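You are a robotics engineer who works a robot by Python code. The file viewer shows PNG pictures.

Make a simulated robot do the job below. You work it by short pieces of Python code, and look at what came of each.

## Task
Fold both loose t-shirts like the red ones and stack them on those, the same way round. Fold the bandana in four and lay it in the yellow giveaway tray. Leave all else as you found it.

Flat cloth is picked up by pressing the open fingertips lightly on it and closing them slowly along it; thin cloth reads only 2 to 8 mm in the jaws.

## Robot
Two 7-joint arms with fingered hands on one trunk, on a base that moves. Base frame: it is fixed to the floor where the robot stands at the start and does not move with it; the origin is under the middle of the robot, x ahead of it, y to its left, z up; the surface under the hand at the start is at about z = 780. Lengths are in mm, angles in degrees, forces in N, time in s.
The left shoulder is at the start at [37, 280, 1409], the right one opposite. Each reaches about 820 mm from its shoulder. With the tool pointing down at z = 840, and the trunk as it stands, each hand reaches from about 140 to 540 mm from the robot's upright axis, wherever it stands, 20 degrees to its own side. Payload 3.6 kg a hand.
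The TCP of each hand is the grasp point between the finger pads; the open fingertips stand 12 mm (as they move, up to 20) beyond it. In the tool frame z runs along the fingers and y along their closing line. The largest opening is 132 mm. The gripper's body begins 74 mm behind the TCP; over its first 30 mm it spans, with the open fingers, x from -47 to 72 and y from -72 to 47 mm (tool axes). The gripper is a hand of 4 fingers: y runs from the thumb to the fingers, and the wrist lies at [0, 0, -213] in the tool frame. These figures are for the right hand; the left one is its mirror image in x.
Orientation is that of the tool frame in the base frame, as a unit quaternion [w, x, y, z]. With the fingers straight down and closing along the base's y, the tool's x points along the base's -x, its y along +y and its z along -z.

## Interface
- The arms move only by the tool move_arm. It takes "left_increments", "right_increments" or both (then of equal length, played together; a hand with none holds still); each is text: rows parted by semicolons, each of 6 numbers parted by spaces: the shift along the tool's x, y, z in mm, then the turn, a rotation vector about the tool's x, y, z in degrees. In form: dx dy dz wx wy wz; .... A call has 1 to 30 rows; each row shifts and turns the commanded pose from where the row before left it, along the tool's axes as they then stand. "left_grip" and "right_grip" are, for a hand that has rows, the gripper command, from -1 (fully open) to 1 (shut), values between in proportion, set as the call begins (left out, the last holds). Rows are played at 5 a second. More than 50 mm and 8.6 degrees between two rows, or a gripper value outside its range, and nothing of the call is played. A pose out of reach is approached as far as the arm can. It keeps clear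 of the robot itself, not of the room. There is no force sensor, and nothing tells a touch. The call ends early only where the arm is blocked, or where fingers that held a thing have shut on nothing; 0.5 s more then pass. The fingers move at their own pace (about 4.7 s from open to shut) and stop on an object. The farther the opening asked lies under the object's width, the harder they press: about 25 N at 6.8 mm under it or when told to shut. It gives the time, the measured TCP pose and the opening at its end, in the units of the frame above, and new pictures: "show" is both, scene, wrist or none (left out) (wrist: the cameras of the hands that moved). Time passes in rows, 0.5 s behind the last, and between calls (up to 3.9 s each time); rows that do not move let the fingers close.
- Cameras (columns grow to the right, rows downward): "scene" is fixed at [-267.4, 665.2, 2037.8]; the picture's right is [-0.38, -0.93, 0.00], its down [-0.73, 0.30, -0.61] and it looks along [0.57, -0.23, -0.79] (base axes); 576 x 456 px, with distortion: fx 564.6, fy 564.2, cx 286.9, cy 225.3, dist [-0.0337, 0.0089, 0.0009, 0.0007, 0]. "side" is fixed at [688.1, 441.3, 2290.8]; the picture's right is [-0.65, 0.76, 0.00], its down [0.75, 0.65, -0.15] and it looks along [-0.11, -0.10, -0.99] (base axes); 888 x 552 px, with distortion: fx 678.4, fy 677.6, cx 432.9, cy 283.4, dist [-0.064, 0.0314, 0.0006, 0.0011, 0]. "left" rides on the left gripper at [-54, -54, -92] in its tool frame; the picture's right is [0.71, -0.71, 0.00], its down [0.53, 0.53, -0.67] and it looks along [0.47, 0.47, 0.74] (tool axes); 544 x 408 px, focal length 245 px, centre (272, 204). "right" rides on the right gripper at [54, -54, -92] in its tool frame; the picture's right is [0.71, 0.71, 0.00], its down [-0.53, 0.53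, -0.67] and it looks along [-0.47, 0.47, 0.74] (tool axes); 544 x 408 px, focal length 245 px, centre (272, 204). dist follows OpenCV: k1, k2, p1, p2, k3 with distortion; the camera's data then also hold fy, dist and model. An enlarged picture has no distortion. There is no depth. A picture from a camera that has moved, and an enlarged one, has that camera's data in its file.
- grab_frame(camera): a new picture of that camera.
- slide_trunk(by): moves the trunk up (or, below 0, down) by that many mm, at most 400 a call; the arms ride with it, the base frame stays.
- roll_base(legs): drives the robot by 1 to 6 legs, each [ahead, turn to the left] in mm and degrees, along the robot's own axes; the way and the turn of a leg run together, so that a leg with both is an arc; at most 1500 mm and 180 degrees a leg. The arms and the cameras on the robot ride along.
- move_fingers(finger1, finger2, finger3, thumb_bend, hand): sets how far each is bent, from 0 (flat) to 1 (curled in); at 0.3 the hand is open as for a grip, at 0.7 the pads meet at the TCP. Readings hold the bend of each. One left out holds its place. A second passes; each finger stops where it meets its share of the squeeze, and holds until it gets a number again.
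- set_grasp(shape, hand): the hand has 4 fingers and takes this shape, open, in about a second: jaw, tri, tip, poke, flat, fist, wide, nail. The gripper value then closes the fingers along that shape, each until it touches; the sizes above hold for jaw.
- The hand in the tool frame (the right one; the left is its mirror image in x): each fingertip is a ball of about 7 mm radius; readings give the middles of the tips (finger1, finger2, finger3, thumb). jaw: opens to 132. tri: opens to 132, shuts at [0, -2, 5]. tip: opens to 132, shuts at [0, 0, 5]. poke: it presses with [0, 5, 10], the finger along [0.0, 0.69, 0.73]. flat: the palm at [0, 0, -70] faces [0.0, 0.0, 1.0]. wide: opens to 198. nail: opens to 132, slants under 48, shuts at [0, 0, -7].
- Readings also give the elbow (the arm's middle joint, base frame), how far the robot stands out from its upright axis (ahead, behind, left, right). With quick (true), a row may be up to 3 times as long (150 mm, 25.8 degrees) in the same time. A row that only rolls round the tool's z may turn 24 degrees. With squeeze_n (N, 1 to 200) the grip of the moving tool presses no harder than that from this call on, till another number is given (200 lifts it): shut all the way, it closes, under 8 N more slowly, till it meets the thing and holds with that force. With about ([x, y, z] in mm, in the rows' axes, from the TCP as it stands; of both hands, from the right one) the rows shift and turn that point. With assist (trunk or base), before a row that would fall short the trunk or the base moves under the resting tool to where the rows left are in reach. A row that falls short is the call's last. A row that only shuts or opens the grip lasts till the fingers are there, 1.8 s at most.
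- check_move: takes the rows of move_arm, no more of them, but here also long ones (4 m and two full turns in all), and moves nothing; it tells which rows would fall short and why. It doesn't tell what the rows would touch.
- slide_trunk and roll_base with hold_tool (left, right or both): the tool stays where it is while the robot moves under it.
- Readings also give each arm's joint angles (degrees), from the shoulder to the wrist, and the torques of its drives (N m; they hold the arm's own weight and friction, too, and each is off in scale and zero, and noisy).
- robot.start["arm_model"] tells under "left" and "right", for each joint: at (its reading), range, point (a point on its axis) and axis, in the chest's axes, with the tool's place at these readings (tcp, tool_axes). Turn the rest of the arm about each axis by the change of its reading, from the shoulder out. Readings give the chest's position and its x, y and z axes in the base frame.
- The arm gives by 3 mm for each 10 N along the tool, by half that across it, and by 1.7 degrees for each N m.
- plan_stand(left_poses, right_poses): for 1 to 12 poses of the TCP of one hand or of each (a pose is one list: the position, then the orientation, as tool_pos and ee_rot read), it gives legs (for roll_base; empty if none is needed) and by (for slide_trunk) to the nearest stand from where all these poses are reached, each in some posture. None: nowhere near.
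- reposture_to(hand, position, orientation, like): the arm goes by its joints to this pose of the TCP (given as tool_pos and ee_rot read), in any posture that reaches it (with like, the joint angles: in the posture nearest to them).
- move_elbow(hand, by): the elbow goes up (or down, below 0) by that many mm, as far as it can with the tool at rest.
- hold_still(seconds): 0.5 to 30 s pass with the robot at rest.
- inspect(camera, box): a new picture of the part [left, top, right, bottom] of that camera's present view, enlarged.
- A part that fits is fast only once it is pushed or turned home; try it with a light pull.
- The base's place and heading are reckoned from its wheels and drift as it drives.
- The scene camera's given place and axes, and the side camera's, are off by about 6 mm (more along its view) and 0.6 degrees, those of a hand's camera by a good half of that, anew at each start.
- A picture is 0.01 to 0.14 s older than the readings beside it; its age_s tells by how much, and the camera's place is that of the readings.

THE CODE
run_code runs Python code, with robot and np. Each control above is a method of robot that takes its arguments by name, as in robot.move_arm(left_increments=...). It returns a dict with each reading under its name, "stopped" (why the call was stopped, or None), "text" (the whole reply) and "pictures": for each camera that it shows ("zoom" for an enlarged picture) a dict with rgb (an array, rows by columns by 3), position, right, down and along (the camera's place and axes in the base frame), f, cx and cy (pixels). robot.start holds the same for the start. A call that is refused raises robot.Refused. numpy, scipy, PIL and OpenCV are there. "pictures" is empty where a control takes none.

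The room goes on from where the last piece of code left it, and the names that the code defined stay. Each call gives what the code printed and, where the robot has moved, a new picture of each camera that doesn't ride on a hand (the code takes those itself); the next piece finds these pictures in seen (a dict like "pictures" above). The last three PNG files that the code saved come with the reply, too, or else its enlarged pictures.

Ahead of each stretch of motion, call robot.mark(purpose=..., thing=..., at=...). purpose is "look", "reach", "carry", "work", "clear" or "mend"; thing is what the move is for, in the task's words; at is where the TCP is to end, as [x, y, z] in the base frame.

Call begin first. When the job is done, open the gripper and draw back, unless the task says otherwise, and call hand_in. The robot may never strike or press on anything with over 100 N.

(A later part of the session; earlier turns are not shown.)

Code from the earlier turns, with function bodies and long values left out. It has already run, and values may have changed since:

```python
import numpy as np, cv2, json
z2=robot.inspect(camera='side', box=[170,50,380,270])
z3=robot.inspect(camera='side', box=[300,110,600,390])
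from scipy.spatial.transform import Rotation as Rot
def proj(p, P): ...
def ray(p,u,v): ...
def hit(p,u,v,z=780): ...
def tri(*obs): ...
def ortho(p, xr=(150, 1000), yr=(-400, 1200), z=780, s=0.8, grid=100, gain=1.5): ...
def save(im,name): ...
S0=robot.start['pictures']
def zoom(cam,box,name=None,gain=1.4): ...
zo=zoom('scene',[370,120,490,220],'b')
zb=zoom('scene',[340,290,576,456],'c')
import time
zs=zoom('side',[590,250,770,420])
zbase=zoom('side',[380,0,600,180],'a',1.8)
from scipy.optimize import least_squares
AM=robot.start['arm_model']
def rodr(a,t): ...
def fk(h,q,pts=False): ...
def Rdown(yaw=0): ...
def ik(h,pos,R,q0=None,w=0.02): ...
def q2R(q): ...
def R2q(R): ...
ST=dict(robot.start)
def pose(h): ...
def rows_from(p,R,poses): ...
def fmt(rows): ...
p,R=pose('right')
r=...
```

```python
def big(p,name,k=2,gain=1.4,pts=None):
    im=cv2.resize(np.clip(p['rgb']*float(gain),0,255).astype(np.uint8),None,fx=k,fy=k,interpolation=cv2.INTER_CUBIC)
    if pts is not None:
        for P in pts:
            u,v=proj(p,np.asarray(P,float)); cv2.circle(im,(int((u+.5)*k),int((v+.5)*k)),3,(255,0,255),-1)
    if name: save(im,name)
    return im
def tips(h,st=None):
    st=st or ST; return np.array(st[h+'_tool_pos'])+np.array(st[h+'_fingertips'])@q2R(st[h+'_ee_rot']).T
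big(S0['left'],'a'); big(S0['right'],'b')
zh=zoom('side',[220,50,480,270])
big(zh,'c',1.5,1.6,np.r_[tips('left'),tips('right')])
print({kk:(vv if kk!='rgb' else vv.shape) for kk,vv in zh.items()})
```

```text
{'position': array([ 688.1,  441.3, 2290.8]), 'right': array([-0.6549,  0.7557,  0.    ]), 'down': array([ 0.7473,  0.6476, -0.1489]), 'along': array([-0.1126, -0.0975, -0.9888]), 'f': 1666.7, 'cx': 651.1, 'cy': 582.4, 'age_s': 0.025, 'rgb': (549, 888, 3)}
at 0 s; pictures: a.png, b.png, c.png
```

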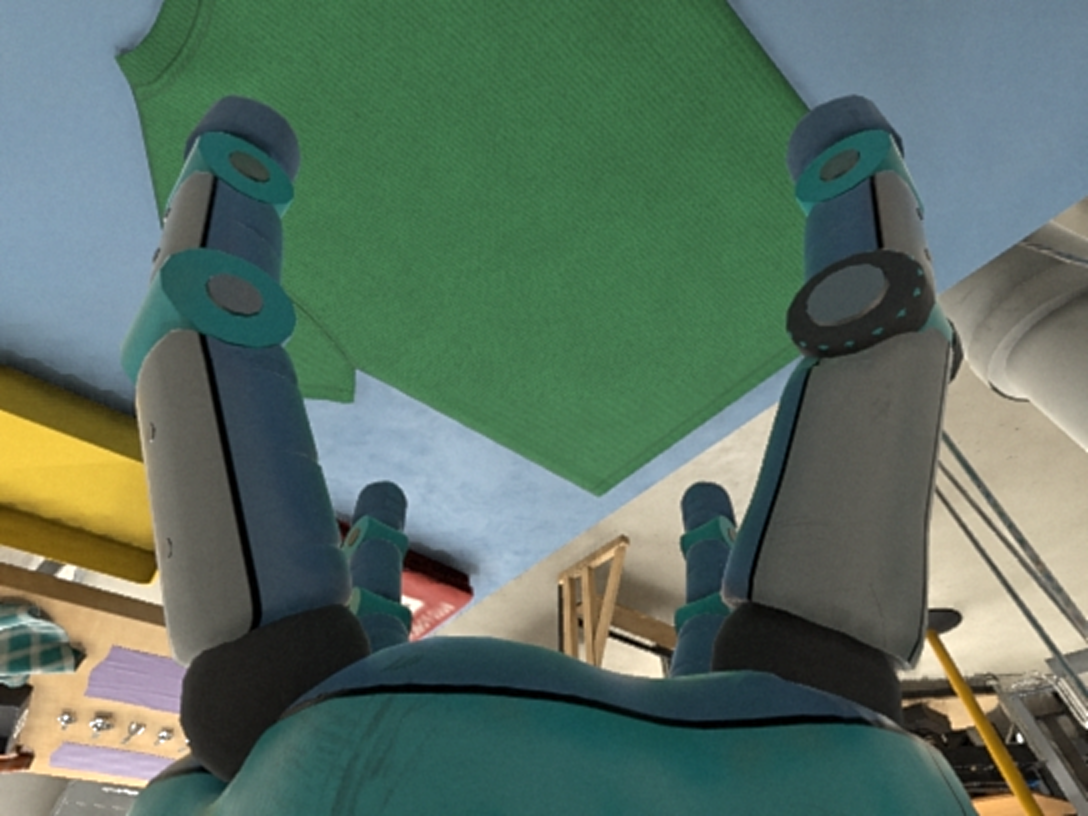

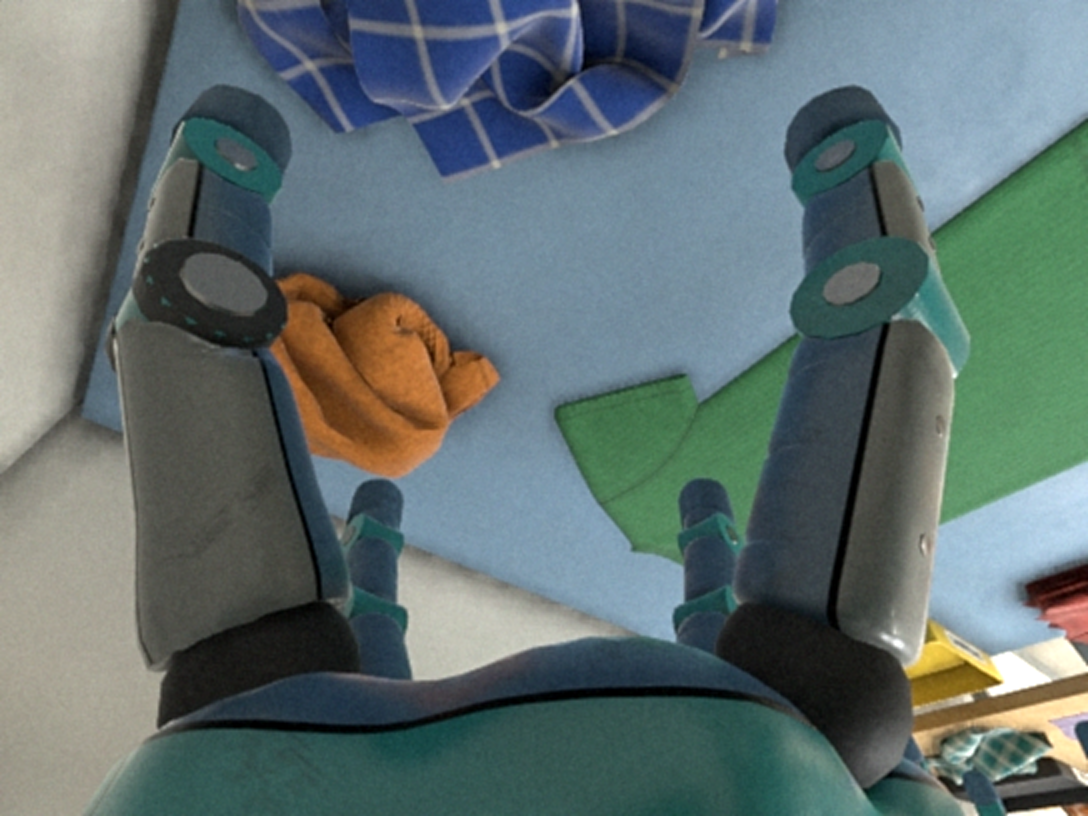

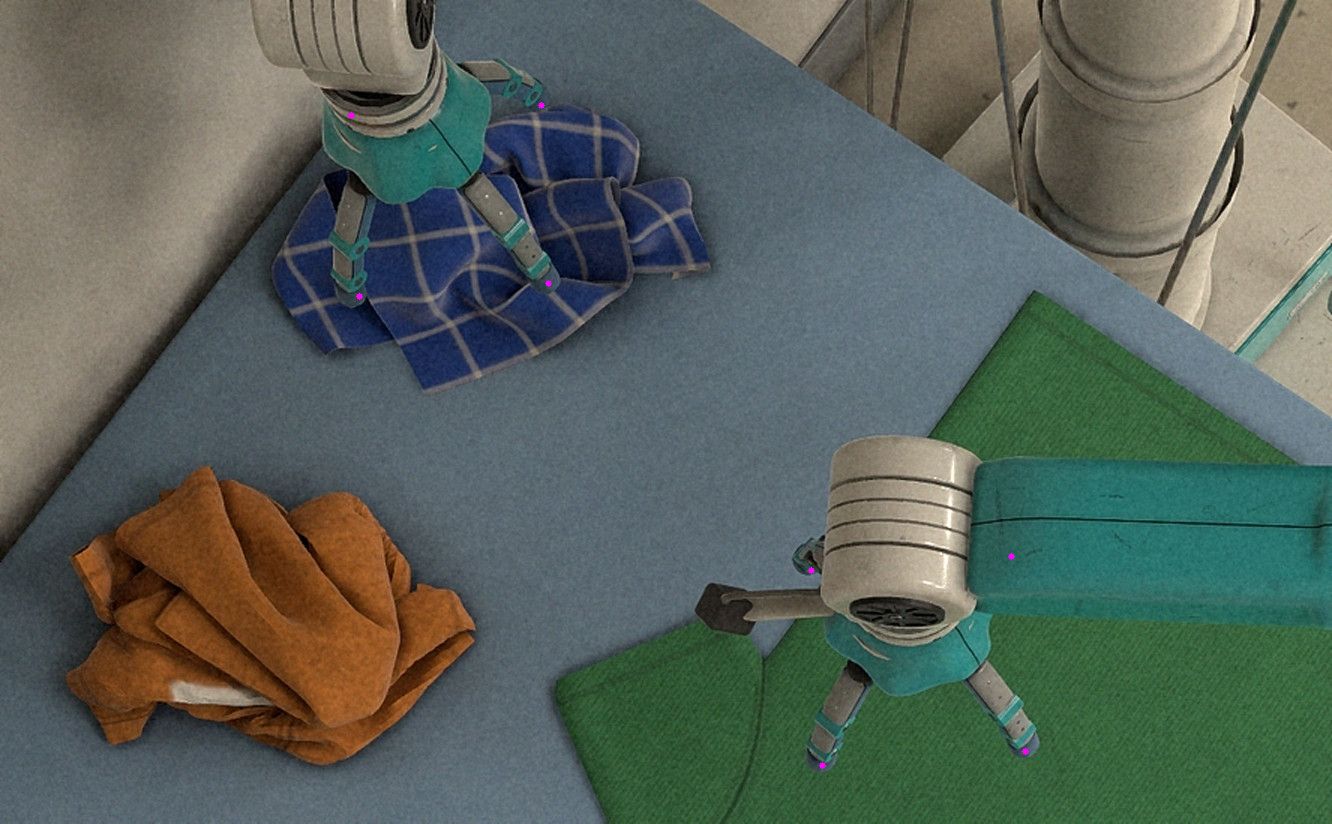

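```python
z3p=z3['pictures']['zoom']
def h2(u,v,k=2): return ((u+.5)/k-.5,(v+.5)/k-.5)
obs={
 'hemL':[('left',S0['left'],*h2(599,496)),('side',z3p,695,199),('scene',S0['scene'],311,389)],
 'slbL':[('left',S0['left'],*h2(353,402)),('side',z3p,593,412),('scene',S0['scene'],246,303)],
 'pitL':[('left',S0['left'],*h2(357,369)),('side',z3p,561,406)],
 'nekL':[('left',S0['left'],*h2(117,56)),('side',z3p,364,491)],
 'sltL':[('side',z3p,590,518),('scene',S0['scene'],207,284)],
 'hemR':[('side',z3p,443,33),('scene',zb,238,127)],
 'sltR':[('right',S0['right'],*h2(555,409)),('side',z3p,189,242)],
 'slbR':[('right',S0['right'],*h2(689,374))],
 'pitR':[('right',S0['right'],*h2(698,404)),('side',zh,*h2(764,657,1.5))],
 'nekR':[('right',S0['right'],*h2(633,550)),('side',z3p,283,434)],
 'corn':[('right',S0['right'],*h2(83,416)),('side',z2['pictures']['zoom'],91,503),('scene',S0['scene'],423,114)],
 'band':[('right',S0['right'],*h2(446,179)),('side',zh,*h2(426,392,1.5))]}
tL,tR=tips('left',robot.start),tips('right',robot.start)
fixed=[('side',zh,*h2(821,760,1.5),tL[0]),('side',zh,*h2(1026,746,1.5),tL[1]),('side',zh,*h2(351,295,1.5),tR[2]),('side',zh,*h2(546,281,1.5),tR[1]),('scene',zo,416,261,tR[1]),('scene',zo,455,137,tR[2])]
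def adj(p,c):
    p=dict(p); Rr=Rot.from_rotvec(np.radians(c[3:])).as_matrix(); p['position']=p['position']+c[:3]
    for k in('right','down','along'): p[k]=Rr@p[k]
    return p
cams=['side','scene','left','right']; names=list(obs)
def res(x):
    C={c:x[6*i:6*i+6] for i,c in enumerate(cams)}; zt=x[24]; r=[]
    for i,n in enumerate(names):
        P=np.r_[x[25+2*i:27+2*i],zt+(0 if n=='corn' else 3)]
        for c,p,u,v in obs[n]:
            r+=list((proj(adj(p,C[c]),P)-[u,v])/p['f']*np.linalg.norm(P-p['position'])/1.5)
    for c,p,u,v,P in fixed: r+=list((proj(adj(p,C[c]),P)-[u,v])/p['f']*np.linalg.norm(P-p['position'])/3.5)
    for c in cams: r+=list(C[c]/(np.array([5,5,6,.4,.4,.4]) if c in('side','scene') else np.array([3,3,3,.3,.3,.3])))
    r.append((zt-780)/5); return np.array(r)
x0=np.r_[np.zeros(24),780,np.concatenate([hit(obs[n][0][1],*obs[n][0][2:])[:2] for n in names])]
s=least_squares(res,x0); x=s.x; print('cost',s.cost,'table z',x[24],np.sqrt(np.linalg.inv(s.jac.T@s.jac)[24,24]))
CAL={c:x[6*i:6*i+6] for i,c in enumerate(cams)}; print({c:v.round(2) for c,v in CAL.items()})
sd=adj(S0['side'],CAL['side']); a=hit(sd,311,20,x[24]); b=hit(sd,760,318,x[24]); TH=np.degrees(np.arctan2(a[0]-b[0],b[1]-a[1])); print('TH',TH)
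RT=Rot.from_euler('z',TH,degrees=True).as_matrix()
print('edge',RT.T@a,RT.T@b)
G={n:(RT.T@np.r_[x[25+2*i:27+2*i],0])[:2] for i,n in enumerate(names)}
for n in names: print(n,G[n].round(1))
```

```text
cost 12.483450291659972 table z 779.1949085248651 2.446762619130766
{'side': array([ 0.03,  0.62, -2.54, -0.04, -0.11, -0.4 ]), 'scene': array([-3.09, -0.28,  0.82,  0.55, -0.11,  0.44]), 'left': array([-2.27, -1.5 , -2.39, -0.21,  0.21, -0.16]), 'right': array([-0.47, -0.54,  1.56,  0.12, -0.09, -0.16])}
TH 5.485894370974871
edge [ 184.91970919 -369.6812456   779.19490852] [184.91970919 892.40810794 779.19490852]
hemL [216.2 420. ]
slbL [493.1 460.9]
pitL [507.7 426.1]
nekL [715.8 299.4]
sltL [593.  525.7]
hemR [218.3  60.9]
sltR [597.5 -36.1]
slbR [495.2  25.8]
pitR [510.5  57.7]
nekR [715.1 185.5]
corn [ 878.6 -365.5]
band [ 491.8 -216.2]
at 0 s; pictures: none, as the robot has not moved
```

```python
ZT=779.5
def T(u,v,z): return RT@np.array([u,v,z],float)
def Ti(P): return RT.T@np.asarray(P,float)
def upd(r):
    for k,v in r.items():
        if k not in('pictures',): ST[k]=v
    return r
def brief():
    for h in('left','right'):
        p,R=pose(h); zz=RT.T@R[:,2]; yy=RT.T@R[:,1]
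        print(h,'uvz',Ti(p).round(1),'zaxis',zz.round(2),'yaw',round(np.degrees(np.arctan2(-yy[0],yy[1])),1),'gap',ST[h+'_finger_gap'],'q',ST[h+'_joint angles'],'elbow',Ti(ST[h+'_elbow']).round())
    b=ST['robot x, y, heading']; print('t',ST['time'],'base uv',Ti([b[0],b[1],0])[:2].round(1),'h',round(b[2]-TH,1),'chest',Ti(ST['chest position']).round(),'bow',round(np.degrees(np.arcsin(-ST['chest axes'][0][2])),1),'stopped',ST['stopped'])
def base_uvh():
    b=ST['robot x, y, heading']; return np.r_[Ti([b[0],b[1],0])[:2],b[2]-TH]
def legs_back_turn_arc(u,v,h,back):
    u0,v0,h0=base_uvh(); u1=u0-back*np.cos(np.radians(h0)); v1=v0-back*np.sin(np.radians(h0))
    d=np.degrees(np.arctan2(v-v1,u-u1)); c=np.hypot(u-u1,v-v1); H1=2*d-h; a=np.radians(h-H1)
    L=c*(a/2)/np.sin(a/2) if abs(a)>1e-3 else c
    return [[-back,0],[0,float(H1-h0)],[float(L),float(h-H1)]]
legs=legs_back_turn_arc(5,242,12,190); print(legs)
robot.mark(purpose='reach',thing='green t-shirt',at=[float(a) for a in T(480,555,1043)])
t0=time.time(); r=upd(robot.roll_base(legs=legs)); print(time.time()-t0); print(r['text']); brief()
```

```text
[[-190, 0], [0, 91.37327142516568], [316.7062497677348, -74.08737705419081]]
9.460554361343384
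time: 9.5
left_tool_pos: [375.0, 594.4, 1043.2]
left_ee_rot: [0.004, -0.148, 0.989, -0.003]
left_finger_gap: 131.8
left_shape: jaw
left_bend: [0.3, 0.3, 0.3, 0.3]
left_fingertips: [[-73.1, -0.6, 5.4], [0.1, 72.7, 4.9], [73.0, 0.5, 4.6], [-0.4, -72.2, 4.9]]
left_joint angles: [56.7, 43.8, -64.5, 88.5, -109.7, 82.9, -36.8]
left_joint torques: [8.94, 6.36, 3.93, 2.93, 0.09, -0.13, -0.17]
left_elbow: [126.0, 741.0, 1301.0]
right_tool_pos: [451.9, 239.6, 1017.3]
right_ee_rot: [-0.002, -0.148, 0.989, -0.002]
right_finger_gap: 131.8
right_shape: jaw
right_bend: [0.3, 0.3, 0.3, 0.3]
right_fingertips: [[72.1, 0.0, 5.3], [-0.2, 71.3, 5.1], [-72.0, -0.3, 4.8], [-0.1, -73.0, 3.8]]
right_joint angles: [32.9, 7.9, -24.6, 87.0, 22.9, -111.4, -53.9]
right_joint torques: [11.29, 0.36, 1.92, 4.81, 0.06, 0.03, 0.04]
right_elbow: [275.7, 24.0, 1153.3]
trunk travel left (down, up): [-676.0, 0.0]
robot x, y, heading: [-22.7, 239.2, 17.2]
stands out: [560.0, 250.0, 500.0, 360.0]
chest position: [-19.3, 241.4, 1398.5]
chest axes: [[0.956, 0.2934, 0.0], [-0.2934, 0.956, 0.0], [0.0, 0.0, 1.0]]
cut short: leg 3
left uvz [ 430.1  555.8 1043.2] zaxis [ 0.01 -0.01 -1.  ] yaw 11.5 gap 131.8 q [56.7, 43.8, -64.5, 88.5, -109.7, 82.9, -36.8] elbow [ 196.  726. 1301.]
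right uvz [ 472.7  195.3 1017.3] zaxis [-0. -0. -1.] yaw 11.5 gap 131.8 q [32.9, 7.9, -24.6, 87.0, 22.9, -111.4, -53.9] elbow [ 277.   -2. 1153.]
t 9.5 base uv [  0.3 240.3] h 11.7 chest [   4.  242. 1398.] bow -0.0 stopped None
at 9 s; pictures: scene, side
```

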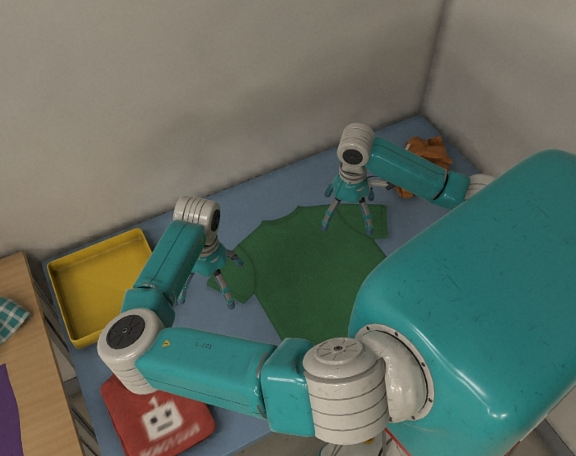

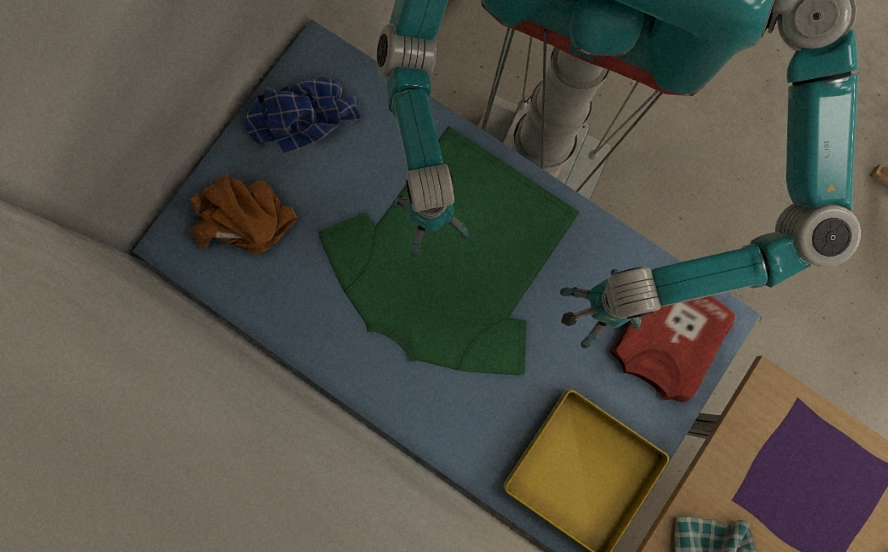

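```python
print({k:v for k,v in r.items() if k in('cut short','stopped')})
def grab(c): return robot.grab_frame(camera=c)['pictures'][c]
def cal(p,c): return adj(p,CAL[c])
def tcam(p):   # camera expressed in the table frame
    p=dict(p)
    for k in('position','right','down','along'): p[k]=RT.T@p[k]
    return p
zz=zoom('side',[440,10,720,240],'a',1.6)
pl=grab('left'); pr=grab('right')
Gp=[T(*G[n],ZT+3) for n in names]
big(pl,'b',2,1.4,Gp); big(pr,'c',2,1.4,Gp)
```

```text
{'stopped': None, 'cut short': 'leg 3'}
at 9 s; pictures: a.png, b.png, c.png
```

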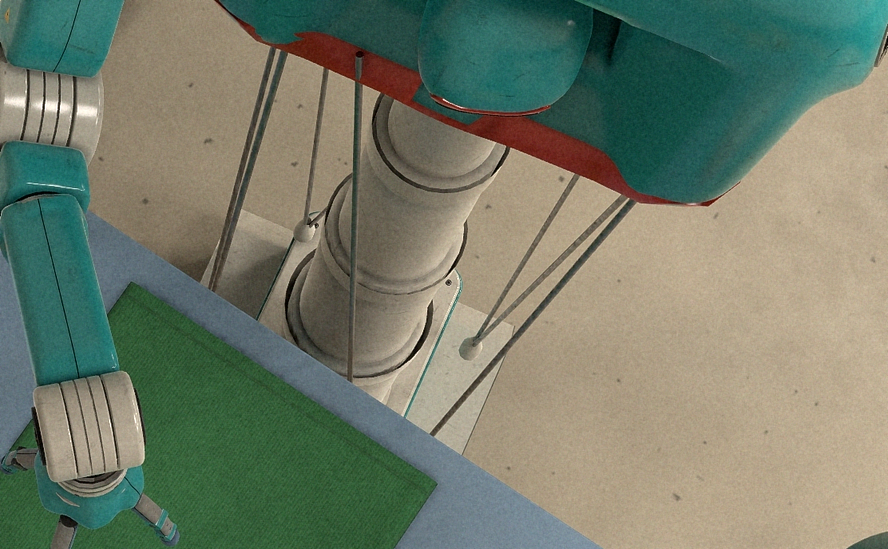

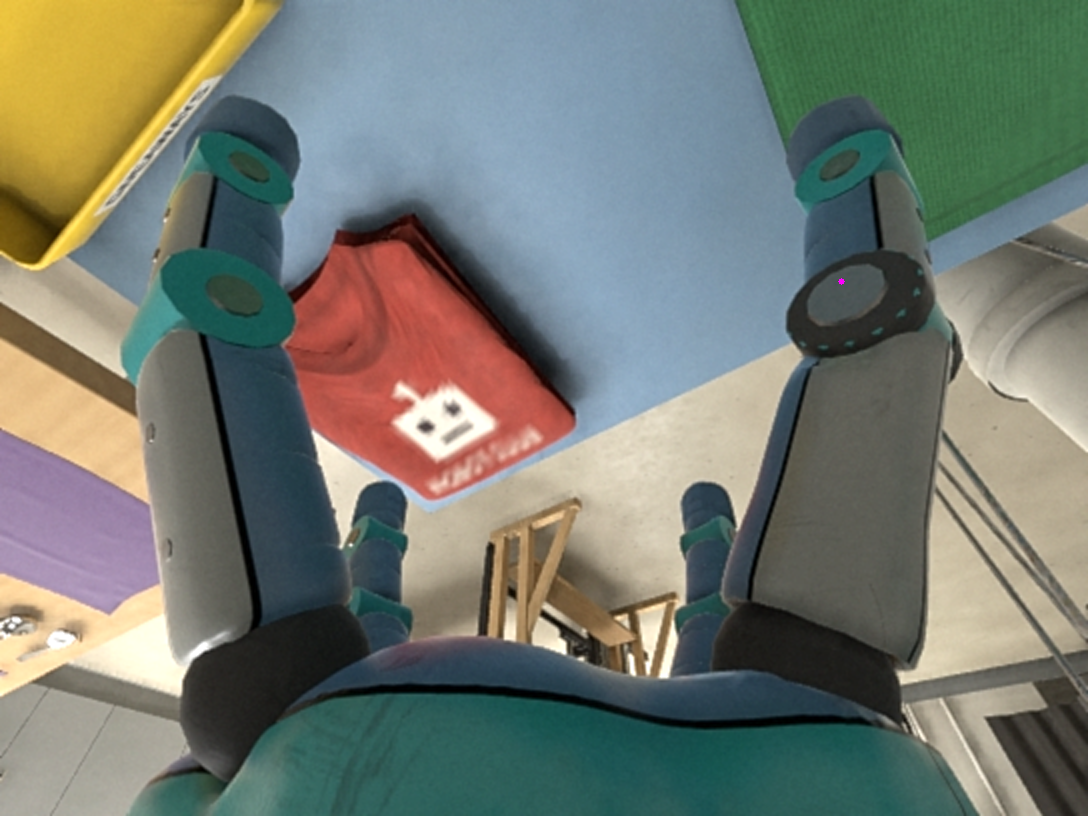

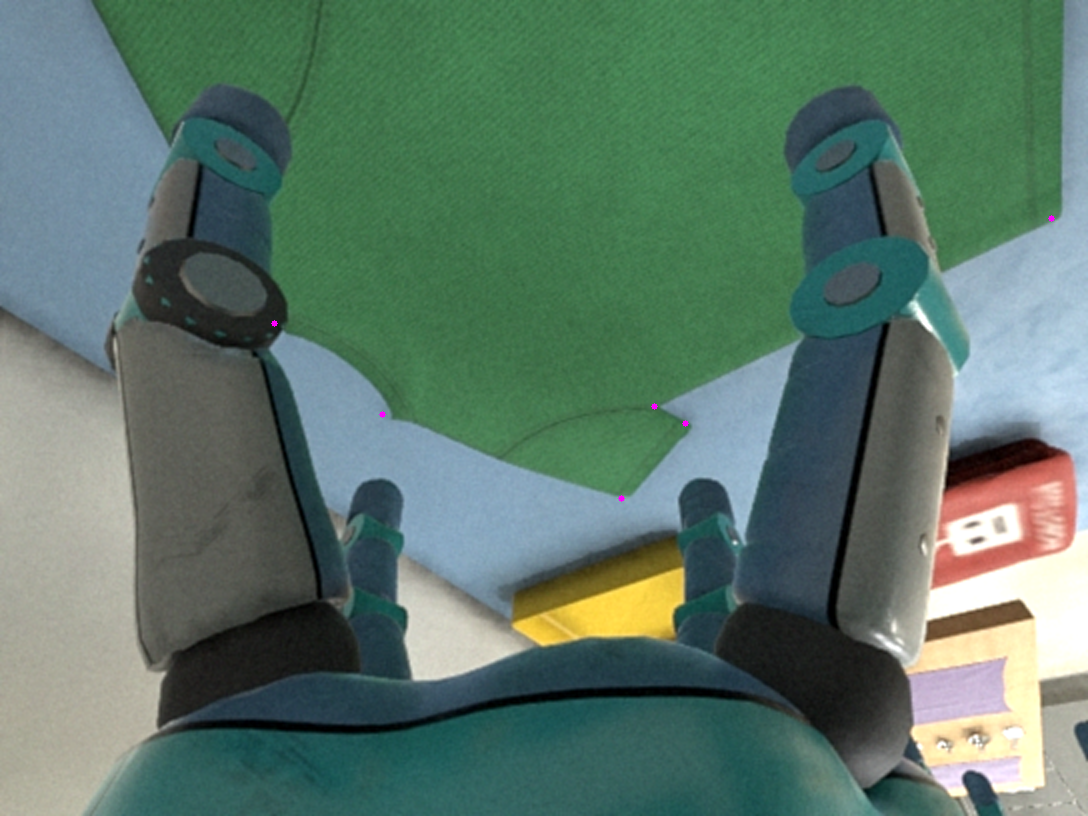

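```python
robot.mark(purpose='reach',thing='green t-shirt',at=[float(a) for a in T(430,556,903)])
r=upd(robot.slide_trunk(by=-140)); brief()
r=upd(robot.slide_trunk(by=-190,hold_tool='both')); brief()
r=upd(robot.set_grasp(shape='tip',hand='left')); r=upd(robot.set_grasp(shape='tip',hand='right')); print(r['text'])
```

```text
left uvz [429.8 556.6 904.2] zaxis [ 0.01 -0.01 -1.  ] yaw 11.6 gap 131.8 q [60.5, 45.6, -70.0, 89.1, -106.4, 79.2, -35.3] elbow [ 203.  729. 1178.]
right uvz [472.2 195.4 878. ] zaxis [-0. -0. -1.] yaw 11.4 gap 131.8 q [37.2, 16.0, -34.4, 87.8, 35.4, -107.0, -44.5] elbow [ 304.  -31. 1033.]
t 11.8 base uv [  0.3 240.3] h 11.7 chest [   5.  242. 1259.] bow 0.3 stopped None
left uvz [430.1 556.2 905. ] zaxis [ 0.01 -0.   -1.  ] yaw 11.4 gap 131.8 q [77.7, 55.6, -59.1, 100.3, -90.3, 97.1, -30.0] elbow [ 217.  752. 1081.]
right uvz [472.5 195.6 878.5] zaxis [-0.   -0.01 -1.  ] yaw 11.4 gap 131.8 q [64.9, 33.3, -41.2, 102.2, 72.2, -115.6, -20.3] elbow [404. -60. 979.]
t 15.0 base uv [  0.3 240.3] h 11.7 chest [  17.  245. 1071.] bow 3.7 stopped None
time: 16.8
left_tool_pos: [375.0, 594.7, 903.7]
left_ee_rot: [0.004, -0.147, 0.989, -0.002]
left_finger_gap: 131.7
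left_shape: tip
left_bend: [0.06, 0.3, 0.06, 0.3]
left_fingertips: [[-94.6, 0.1, -7.8], [0.1, 72.7, 4.9], [94.7, -0.2, -8.5], [-0.4, -72.2, 4.9]]
left_joint angles: [77.6, 55.5, -59.2, 100.3, -90.4, 97.1, -30.0]
left_joint torques: [8.82, 6.44, 4.32, 1.77, 0.08, -0.13, -0.09]
left_elbow: [144.1, 768.9, 1080.9]
right_tool_pos: [451.9, 240.0, 877.2]
right_ee_rot: [-0.002, -0.146, 0.989, -0.003]
right_finger_gap: 132.0
right_shape: tip
right_bend: [0.07, 0.3, 0.07, 0.21]
right_fingertips: [[95.6, 0.3, -8.6], [-0.2, 71.3, 5.1], [-94.9, 0.7, -8.4], [-0.1, -73.0, 3.8]]
right_joint angles: [64.8, 33.2, -41.3, 102.1, 72.1, -115.5, -20.4]
right_joint torques: [13.64, 2.71, 5.21, 2.17, 0.05, -0.01, 0.05]
right_elbow: [406.7, -20.9, 978.0]
trunk travel left (down, up): [-346.0, 330.0]
robot x, y, heading: [-22.7, 239.2, 17.2]
stands out: [590.0, 260.0, 520.0, 450.0]
chest position: [-6.4, 245.4, 1071.2]
chest axes: [[0.9539, 0.293, -0.0645], [-0.2936, 0.9559, 0.0], [0.0617, 0.019, 0.9979]]
at 17 s; pictures: scene, side
```

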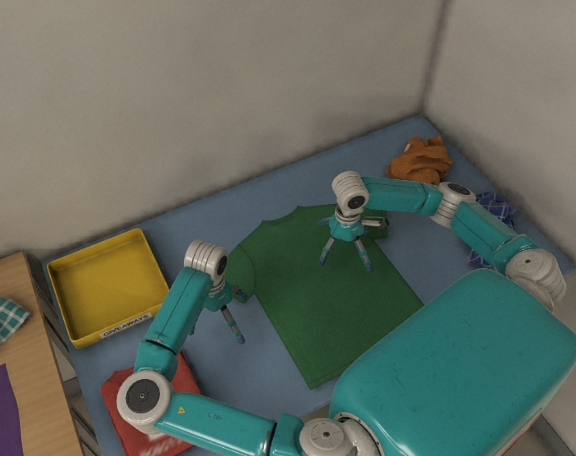

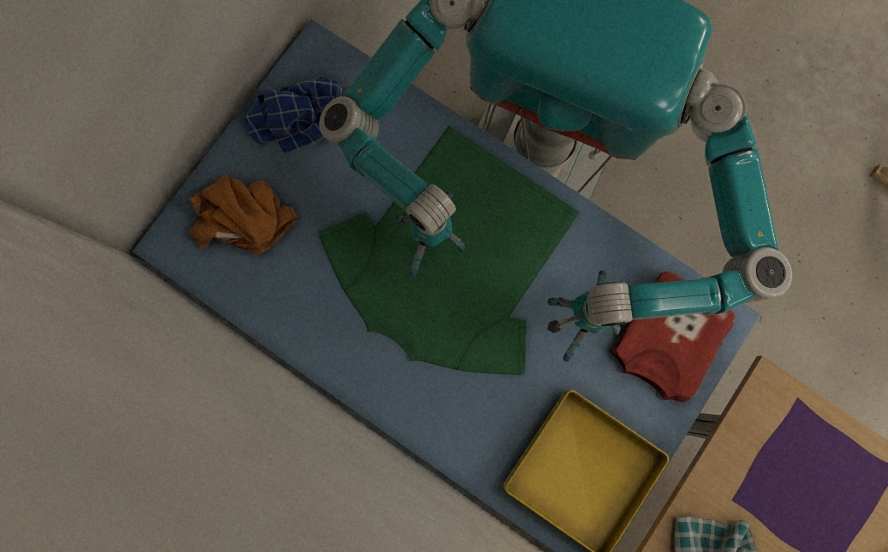

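```python
from scipy.interpolate import CubicSpline, PchipInterpolator
from scipy.spatial.transform import Slerp, RotationSpline
def Rt(yaw=0,tu=0,tv=0):
    # tool down, yaw in the table frame; tu, tv: lean (deg) of the fingers' direction toward +u, +v
    return RT@Rot.from_rotvec(np.radians([tv,-tu,0])).as_matrix()@Rdown(yaw)
def ytt(R):
    R=RT.T@R; z=R[:,2]; ax=np.cross([0,0,-1.],z); n=np.linalg.norm(ax)
    rv=ax/n*np.arctan2(n,-z[2]) if n>1e-9 else np.zeros(3)
    y=(Rot.from_rotvec(-rv).as_matrix()@R)[:,1]
    return np.array([np.degrees(np.arctan2(-y[0],y[1])),-np.degrees(rv[1]),np.degrees(rv[0])])
YAW={'left':11.,'right':11.}
def cur(h):
    p,R=pose(h); o=ytt(R); o[0]=YAW[h]+(o[0]-YAW[h]+180)%360-180; YAW[h]=o[0]; return np.r_[Ti(p),o]
def path(h,wps,n,ease=True,ts=None,start=None):
    # wps: [u,v,z,yaw,tu,tv]; smooth path from the present pose through them, n rows
    W=[cur(h) if start is None else np.array(start,float)]
    for w in wps:
        w=list(w); W.append(np.array(w+list(W[-1][len(w):]) if len(w)==3 else w+[0]*(6-len(w)),float))
    W=np.array(W)
    if ts is None:
        d=np.maximum(np.linalg.norm(np.diff(W[:,:3],axis=0),axis=1),5*np.linalg.norm(np.diff(W[:,3:],axis=0),axis=1))+1e-3
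        t=np.r_[0,np.cumsum(d)]/d.sum()
    else: t=np.r_[0,ts]
    s=np.arange(1,n+1)/n
    if ease: s=0.45*s+0.55*(0.5-0.5*np.cos(np.pi*s))
    return PchipInterpolator(t,W)(s)
def torows(h,P,start=None):
    if start is None: p,R=pose(h)
    else: p,R=T(*start[:3]),Rt(*start[3:])
    return rows_from(p,R,[(T(*w[:3]),Rt(*w[3:])) for w in P])
def gv(gap): return float(np.clip(1-gap/66.,-1,1))
PIC={}
def args(L,R,sL=None,sR=None):
    a={}
    if L is not None: a['left_increments']=fmt(torows('left',L,sL))
    if R is not None: a['right_increments']=fmt(torows('right',R,sR))
    return a
def chk(L=None,R=None,sL=None,sR=None):
    t=robot.check_move(**args(L,R,sL,sR))['text']; ok='fall short' not in t
    if not ok: print('\n'.join(l for l in t.split('\n') if 'fingertips' not in l))
    return ok
def go(L=None,R=None,gl=None,gr=None,show=None,sL=None,sR=None,check=True,**kw):
    if check and not chk(L,R,sL,sR): raise RuntimeError('out of reach')
    a=args(L,R,sL,sR)
    if gl is not None: a['left_grip']=gl
    if gr is not None: a['right_grip']=gr
    if show: a['show']=show
    r=upd(robot.move_arm(**a,**kw)); PIC.update(r['pictures'])
    for h,P in(('left',L),('right',R)):
        if P is not None: YAW[h]=P[-1][3]
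    extra=[k for k in r if k not in robot.start]
    if r['stopped'] or extra: print('STOP/EXTRA',r['stopped'],{k:r[k] for k in extra})
    return r
def mark(p,t,w): robot.mark(purpose=p,thing=t,at=[round(float(a),1) for a in T(*w[:3])])
def wortho(p,c,r=90,z=ZT+3,s=3.5,grid=20,gain=1.3):
    return ortho(tcam(p),xr=(c[0]-r,c[0]+r),yr=(c[1]-r,c[1]+r),z=z,s=s,grid=grid,gain=gain)
L=path('left',[[578,494,828,90,0,0]],18); R=path('right',[[252,405,828,-90,0,0]],18)
mark('reach','green t-shirt',L[-1])
r=go(L,R,gv(34),gv(34),show='wrist'); brief(); print(ST['left_fingertips'],ST['right_fingertips'])
save(np.hstack([wortho(PIC['left'],(578,494)),wortho(PIC['right'],(252,405))]),'a')
save(np.hstack([PIC['left']['rgb'],PIC['right']['rgb']]),'b')
```

```text
STOP/EXTRA None {"left joints allow a turn about the tool's z of": [190.0, -150.0], "right joints allow a turn about the tool's z of": [60.0, -290.0]}
left uvz [577.6 493.7 828.9] zaxis [ 0.  0. -1.] yaw 90.1 gap 33.9 q [84.9, 22.3, -65.0, 44.3, -99.9, 89.7, 26.0] elbow [ 305.  593. 1050.]
right uvz [250.5 403.3 829.7] zaxis [-0. -0. -1.] yaw -89.6 gap 33.4 q [83.1, -0.2, -68.8, 95.7, 75.8, -98.8, 119.9] elbow [ 369.  142. 1008.]
t 21.5 base uv [  0.3 240.3] h 11.7 chest [  17.  245. 1069.] bow 3.8 stopped None
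[[-96.2, 0.3, -9.4], [0.0, 22.6, 5.0], [95.4, 0.3, -8.9], [0.1, -23.8, 4.5]] [[89.8, 0.0, -4.5], [-0.1, 23.6, 4.9], [-90.2, 0.3, -4.3], [0.0, -24.7, 5.2]]
at 22 s; pictures: scene, side, a.png, b.png
```

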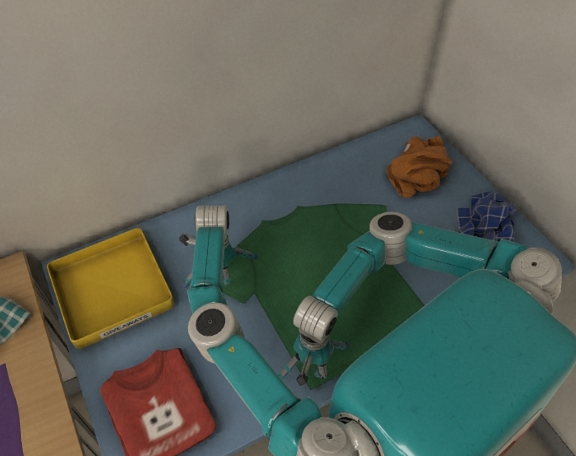

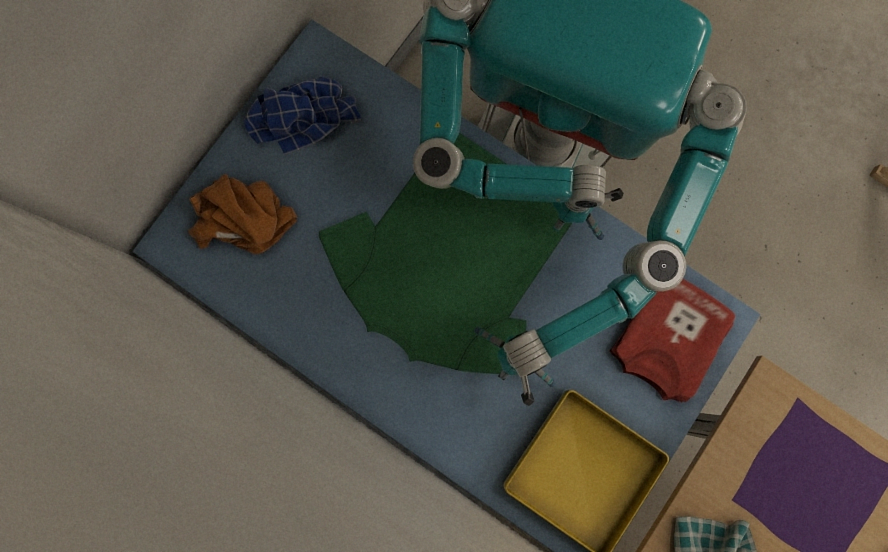

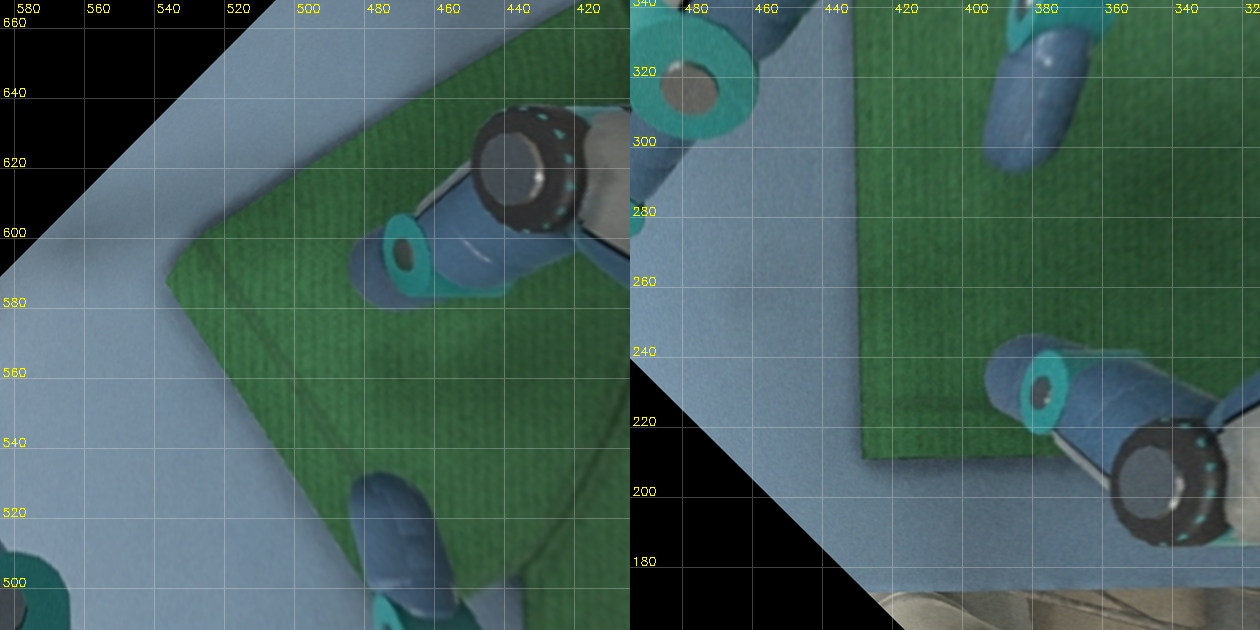

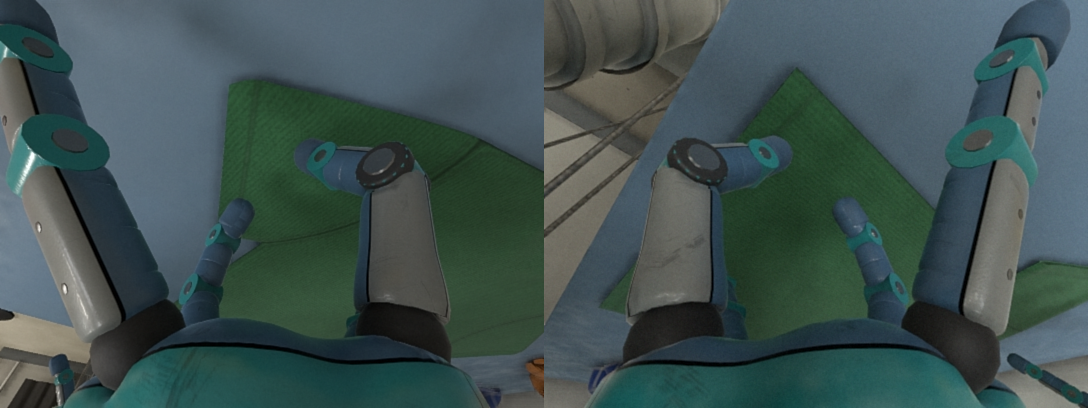

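```python
DR=np.array([-5.5,9.5,0.])   # told minus world, table frame (du, dv, dyaw about the point DC)
DC=np.array([400.,400.])
def fixedcam(p,c):
    p=tcam(cal(p,c)); Rz=Rot.from_euler('z',DR[2],degrees=True).as_matrix(); o=np.r_[DC,0]
    p['position']=Rz@(p['position']-o)+o+np.r_[DR[:2],0]
    for k in('right','down','along'): p[k]=Rz@p[k]
    return p
zsT=fixedcam(zs,'side')
print('red',[hit(zsT,*a,812).round()[:2] for a in [(392,68),(621,210),(478,475),(236,322),(268,390),(410,472),(216,323),(455,490)]])
hover=dict(PIC); tq0={h:np.array(ST[h+'_joint torques']) for h in('left','right')}
L=path('left',[[582,502,795,90,0,0]],7); R=path('right',[[246,414,795,-90,0,0]],7)
mark('reach','green t-shirt',L[-1])
r=go(L,R,show='wrist'); brief(); print(ST['left_fingertips'],ST['right_fingertips'])
for h in tq0: print(h,tq0[h],ST[h+'_joint torques'])
save(np.hstack([wortho(PIC['left'],(578,494)),wortho(PIC['right'],(252,405))]),'a')
save(np.hstack([PIC['left']['rgb'],PIC['right']['rgb']]),'b')
```

```text
red [array([224., 660.]), array([218., 842.]), array([427., 856.]), array([434., 667.]), array([460., 709.]), array([451., 817.]), array([442., 656.]), array([444., 848.])]
STOP/EXTRA None {"left joints allow a turn about the tool's z of": [190.0, -150.0], "right joints allow a turn about the tool's z of": [50.0, -290.0]}
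left uvz [582.2 501.4 796.9] zaxis [ 0. -0. -1.] yaw 90.1 gap 34.6 q [83.0, 20.0, -66.0, 38.8, -100.7, 86.2, 22.4] elbow [ 305.  583. 1036.]
right uvz [245.7 414.3 794.5] zaxis [ 0.    0.01 -1.  ] yaw -90.2 gap 33.3 q [80.5, -2.5, -72.6, 92.2, 72.1, -95.3, 119.1] elbow [360. 148. 990.]
t 23.3 base uv [  0.3 240.3] h 11.7 chest [  17.  245. 1069.] bow 3.8 stopped None
[[-96.2, 0.3, -9.4], [0.0, 22.6, 5.0], [95.4, 0.3, -8.9], [0.1, -23.8, 4.5]] [[89.8, 0.0, -4.5], [-0.1, 23.6, 4.9], [-90.2, 0.3, -4.3], [0.7, -22.9, 4.7]]
left [11.9   6.39  3.01  2.32  0.11 -0.07 -0.14] [10.53, 5.86, 1.89, 1.72, -0.08, -0.17, -0.11]
right [11.56  1.32  5.97  1.89  0.17 -0.05  0.04] [11.24, 1.03, 6.02, 2.22, 0.12, 0.05, 0.07]
at 23 s; pictures: scene, side, a.png, b.png
```

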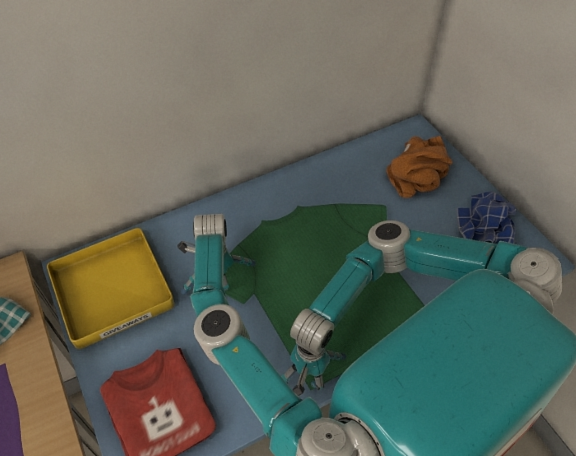

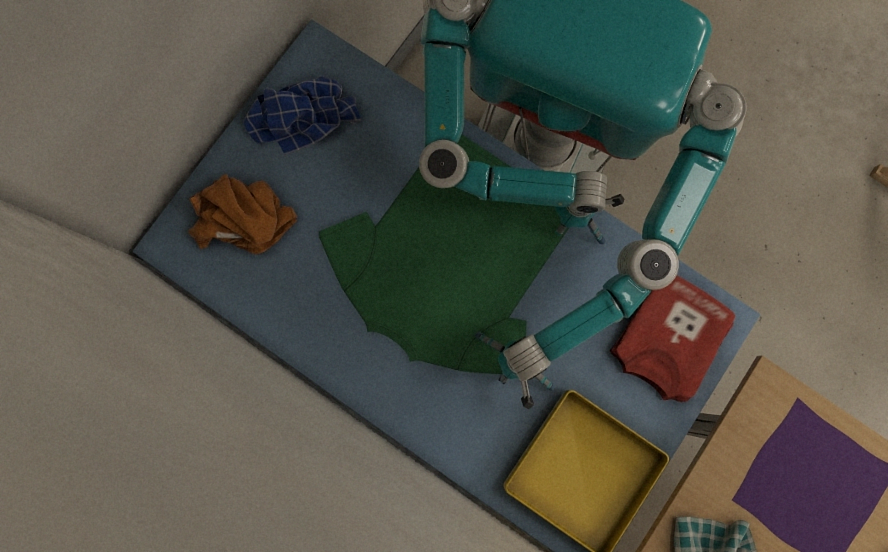

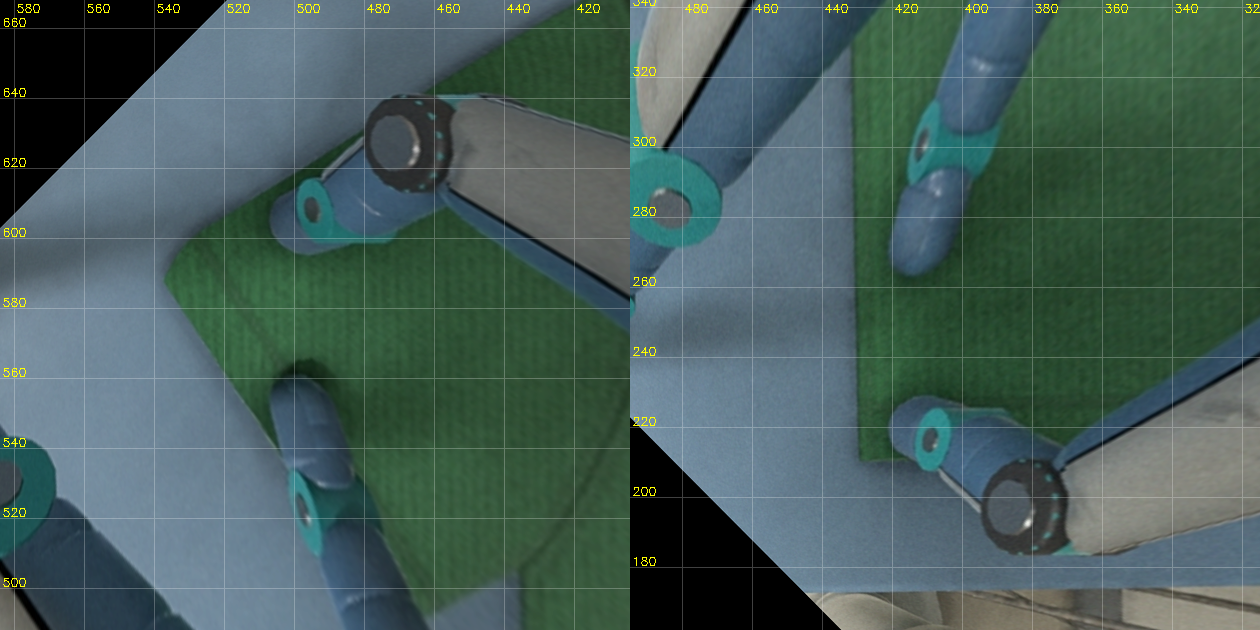

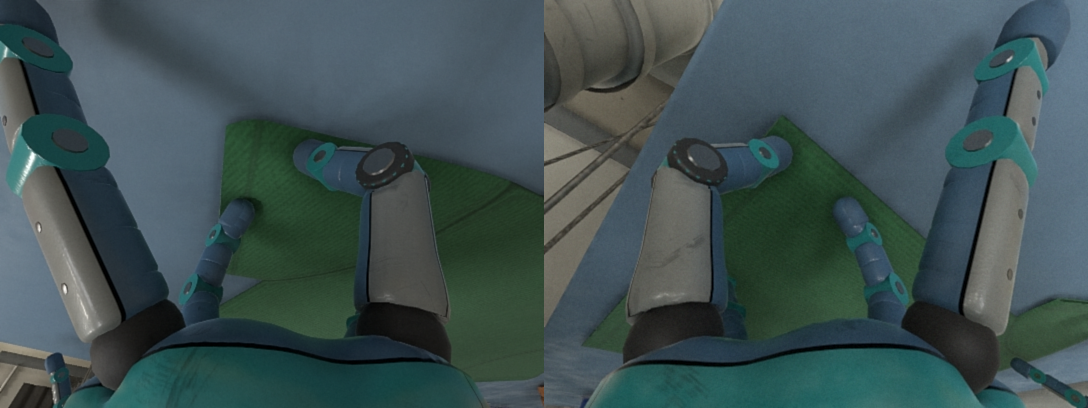

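```python
def rel(h,ds):
    # rows that shift by table-frame steps, with no turn
    R=pose(h)[1]; return fmt([np.r_[R.T@(RT@np.array(d,float)),0,0,0] for d in ds])
def gorel(L=None,R=None,gl=None,gr=None,show=None,**kw):
    a={}
    if L is not None: a['left_increments']=rel('left',L)
    if R is not None: a['right_increments']=rel('right',R)
    if gl is not None: a['left_grip']=gl
    if gr is not None: a['right_grip']=gr
    if show: a['show']=show
    r=upd(robot.move_arm(**a,**kw)); PIC.update(r['pictures'])
    if r['stopped']: print('STOP',r['stopped'])
    return r
def info():
    for h in('left','right'): print(h,cur(h).round(1),'gap',ST[h+'_finger_gap'],'tips',ST[h+'_fingertips'][1::2],'tq',ST[h+'_joint torques'])
    print('t',ST['time'],'stopped',ST['stopped'])
def wr(name='b',gain=1.4,hs=('left','right')):
    save(np.hstack([np.clip(cv2.resize(PIC[h]['rgb'],None,fx=1.3,fy=1.3,interpolation=cv2.INTER_CUBIC)*gain,0,255).astype(np.uint8) for h in hs]),name)
mark('reach','green t-shirt',[246,414,790])
r=gorel([[0,0,-1],[0,0,-.5]],[[0,0,-2.5],[0,0,-2]],show='wrist'); info(); wr()
```

```text
left [ 5.824e+02  5.013e+02  7.969e+02  9.010e+01  2.000e-01 -0.000e+00] gap 33.6 tips [[0.0, 22.6, 5.0], [-0.7, -22.6, 5.4]] tq [8.92, 5.37, 1.52, 2.02, -0.03, -0.21, -0.06]
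right [ 2.456e+02  4.147e+02  7.925e+02 -9.010e+01  0.000e+00  3.000e-01] gap 34.6 tips [[-0.4, 22.5, 5.0], [0.7, -22.9, 4.7]] tq [9.69, 0.86, 4.24, 1.39, -0.03, 0.26, 0.0]
t 24.2 stopped None
at 24 s; pictures: scene, side, b.png
```

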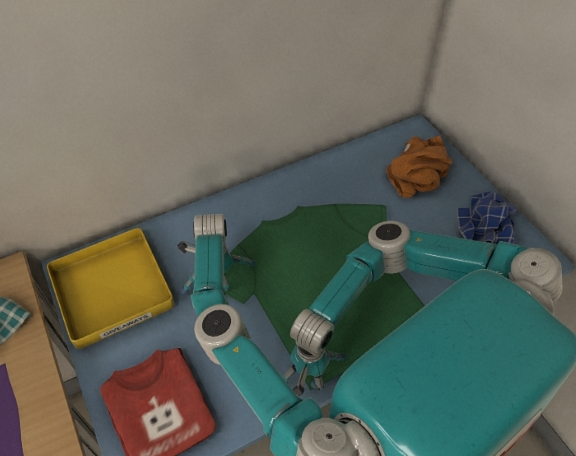

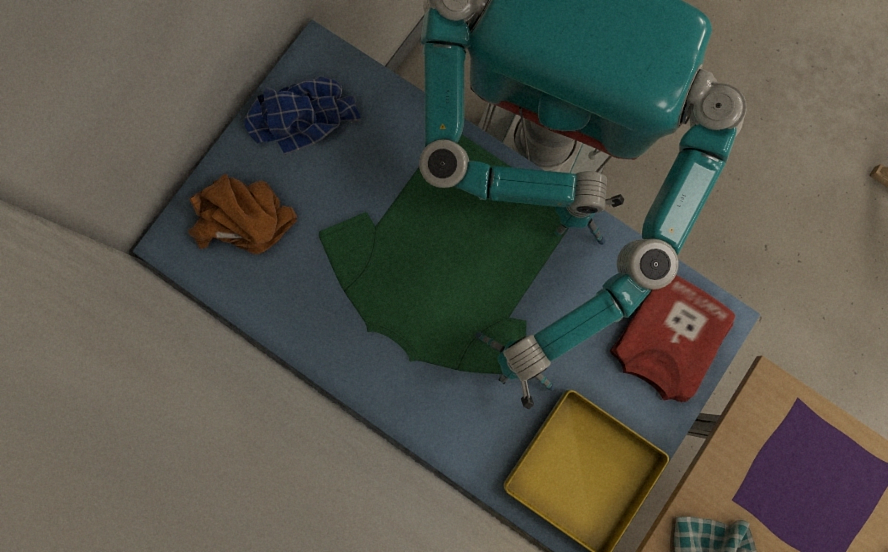

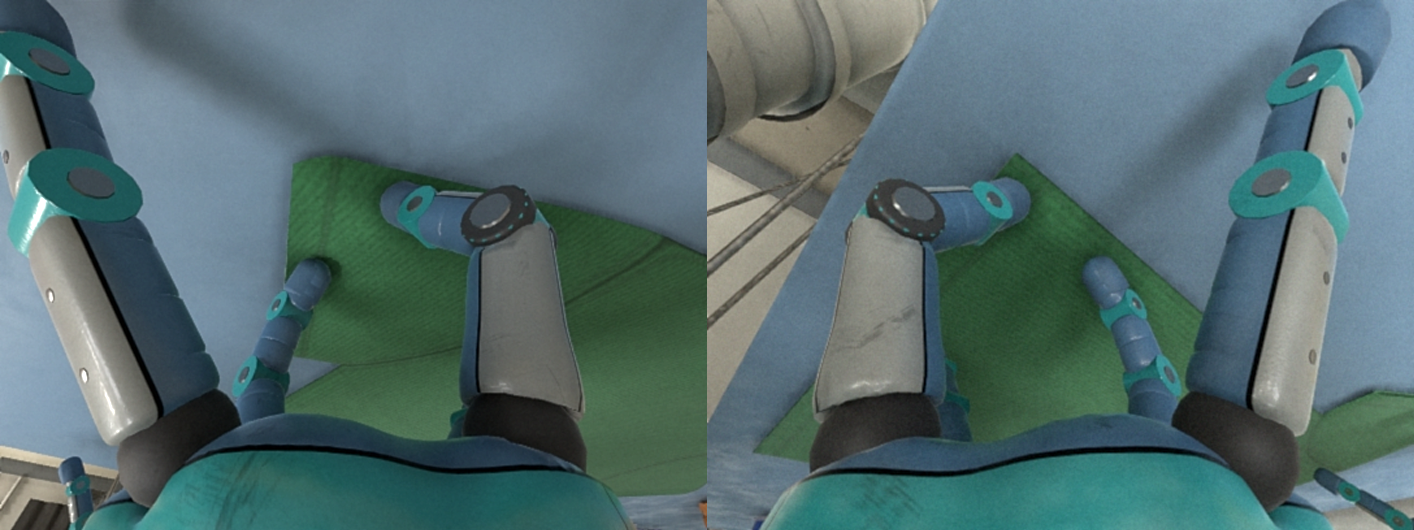

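```python
np.set_printoptions(suppress=True,precision=2,linewidth=200)
mark('work','green t-shirt',[258,414,792])
r=gorel([[0,0,0]]*7,[[1,0,0],[2.2,0,0],[2.4,0,0],[2.4,0,0],[2.4,0,0],[2,0,0],[0,0,0]],1,1,show='wrist'); info(); wr()
```

```text
left [582.4 501.1 797.5  90.1   0.2  -0. ] gap 0.0 tips [[0.6, 10.8, 5.7], [-0.4, -3.3, 5.8]] tq [8.25, 5.12, 1.61, 2.05, -0.06, -0.21, -0.12]
right [257.6 414.7 793.5 -90.1  -0.1   0.4] gap 0.0 tips [[0.3, 7.3, 6.3], [-0.1, -8.2, 6.4]] tq [9.25, 0.77, 3.46, 0.87, -0.14, 0.03, 0.01]
t 26.1 stopped None
at 26 s; pictures: scene, side, b.png
```

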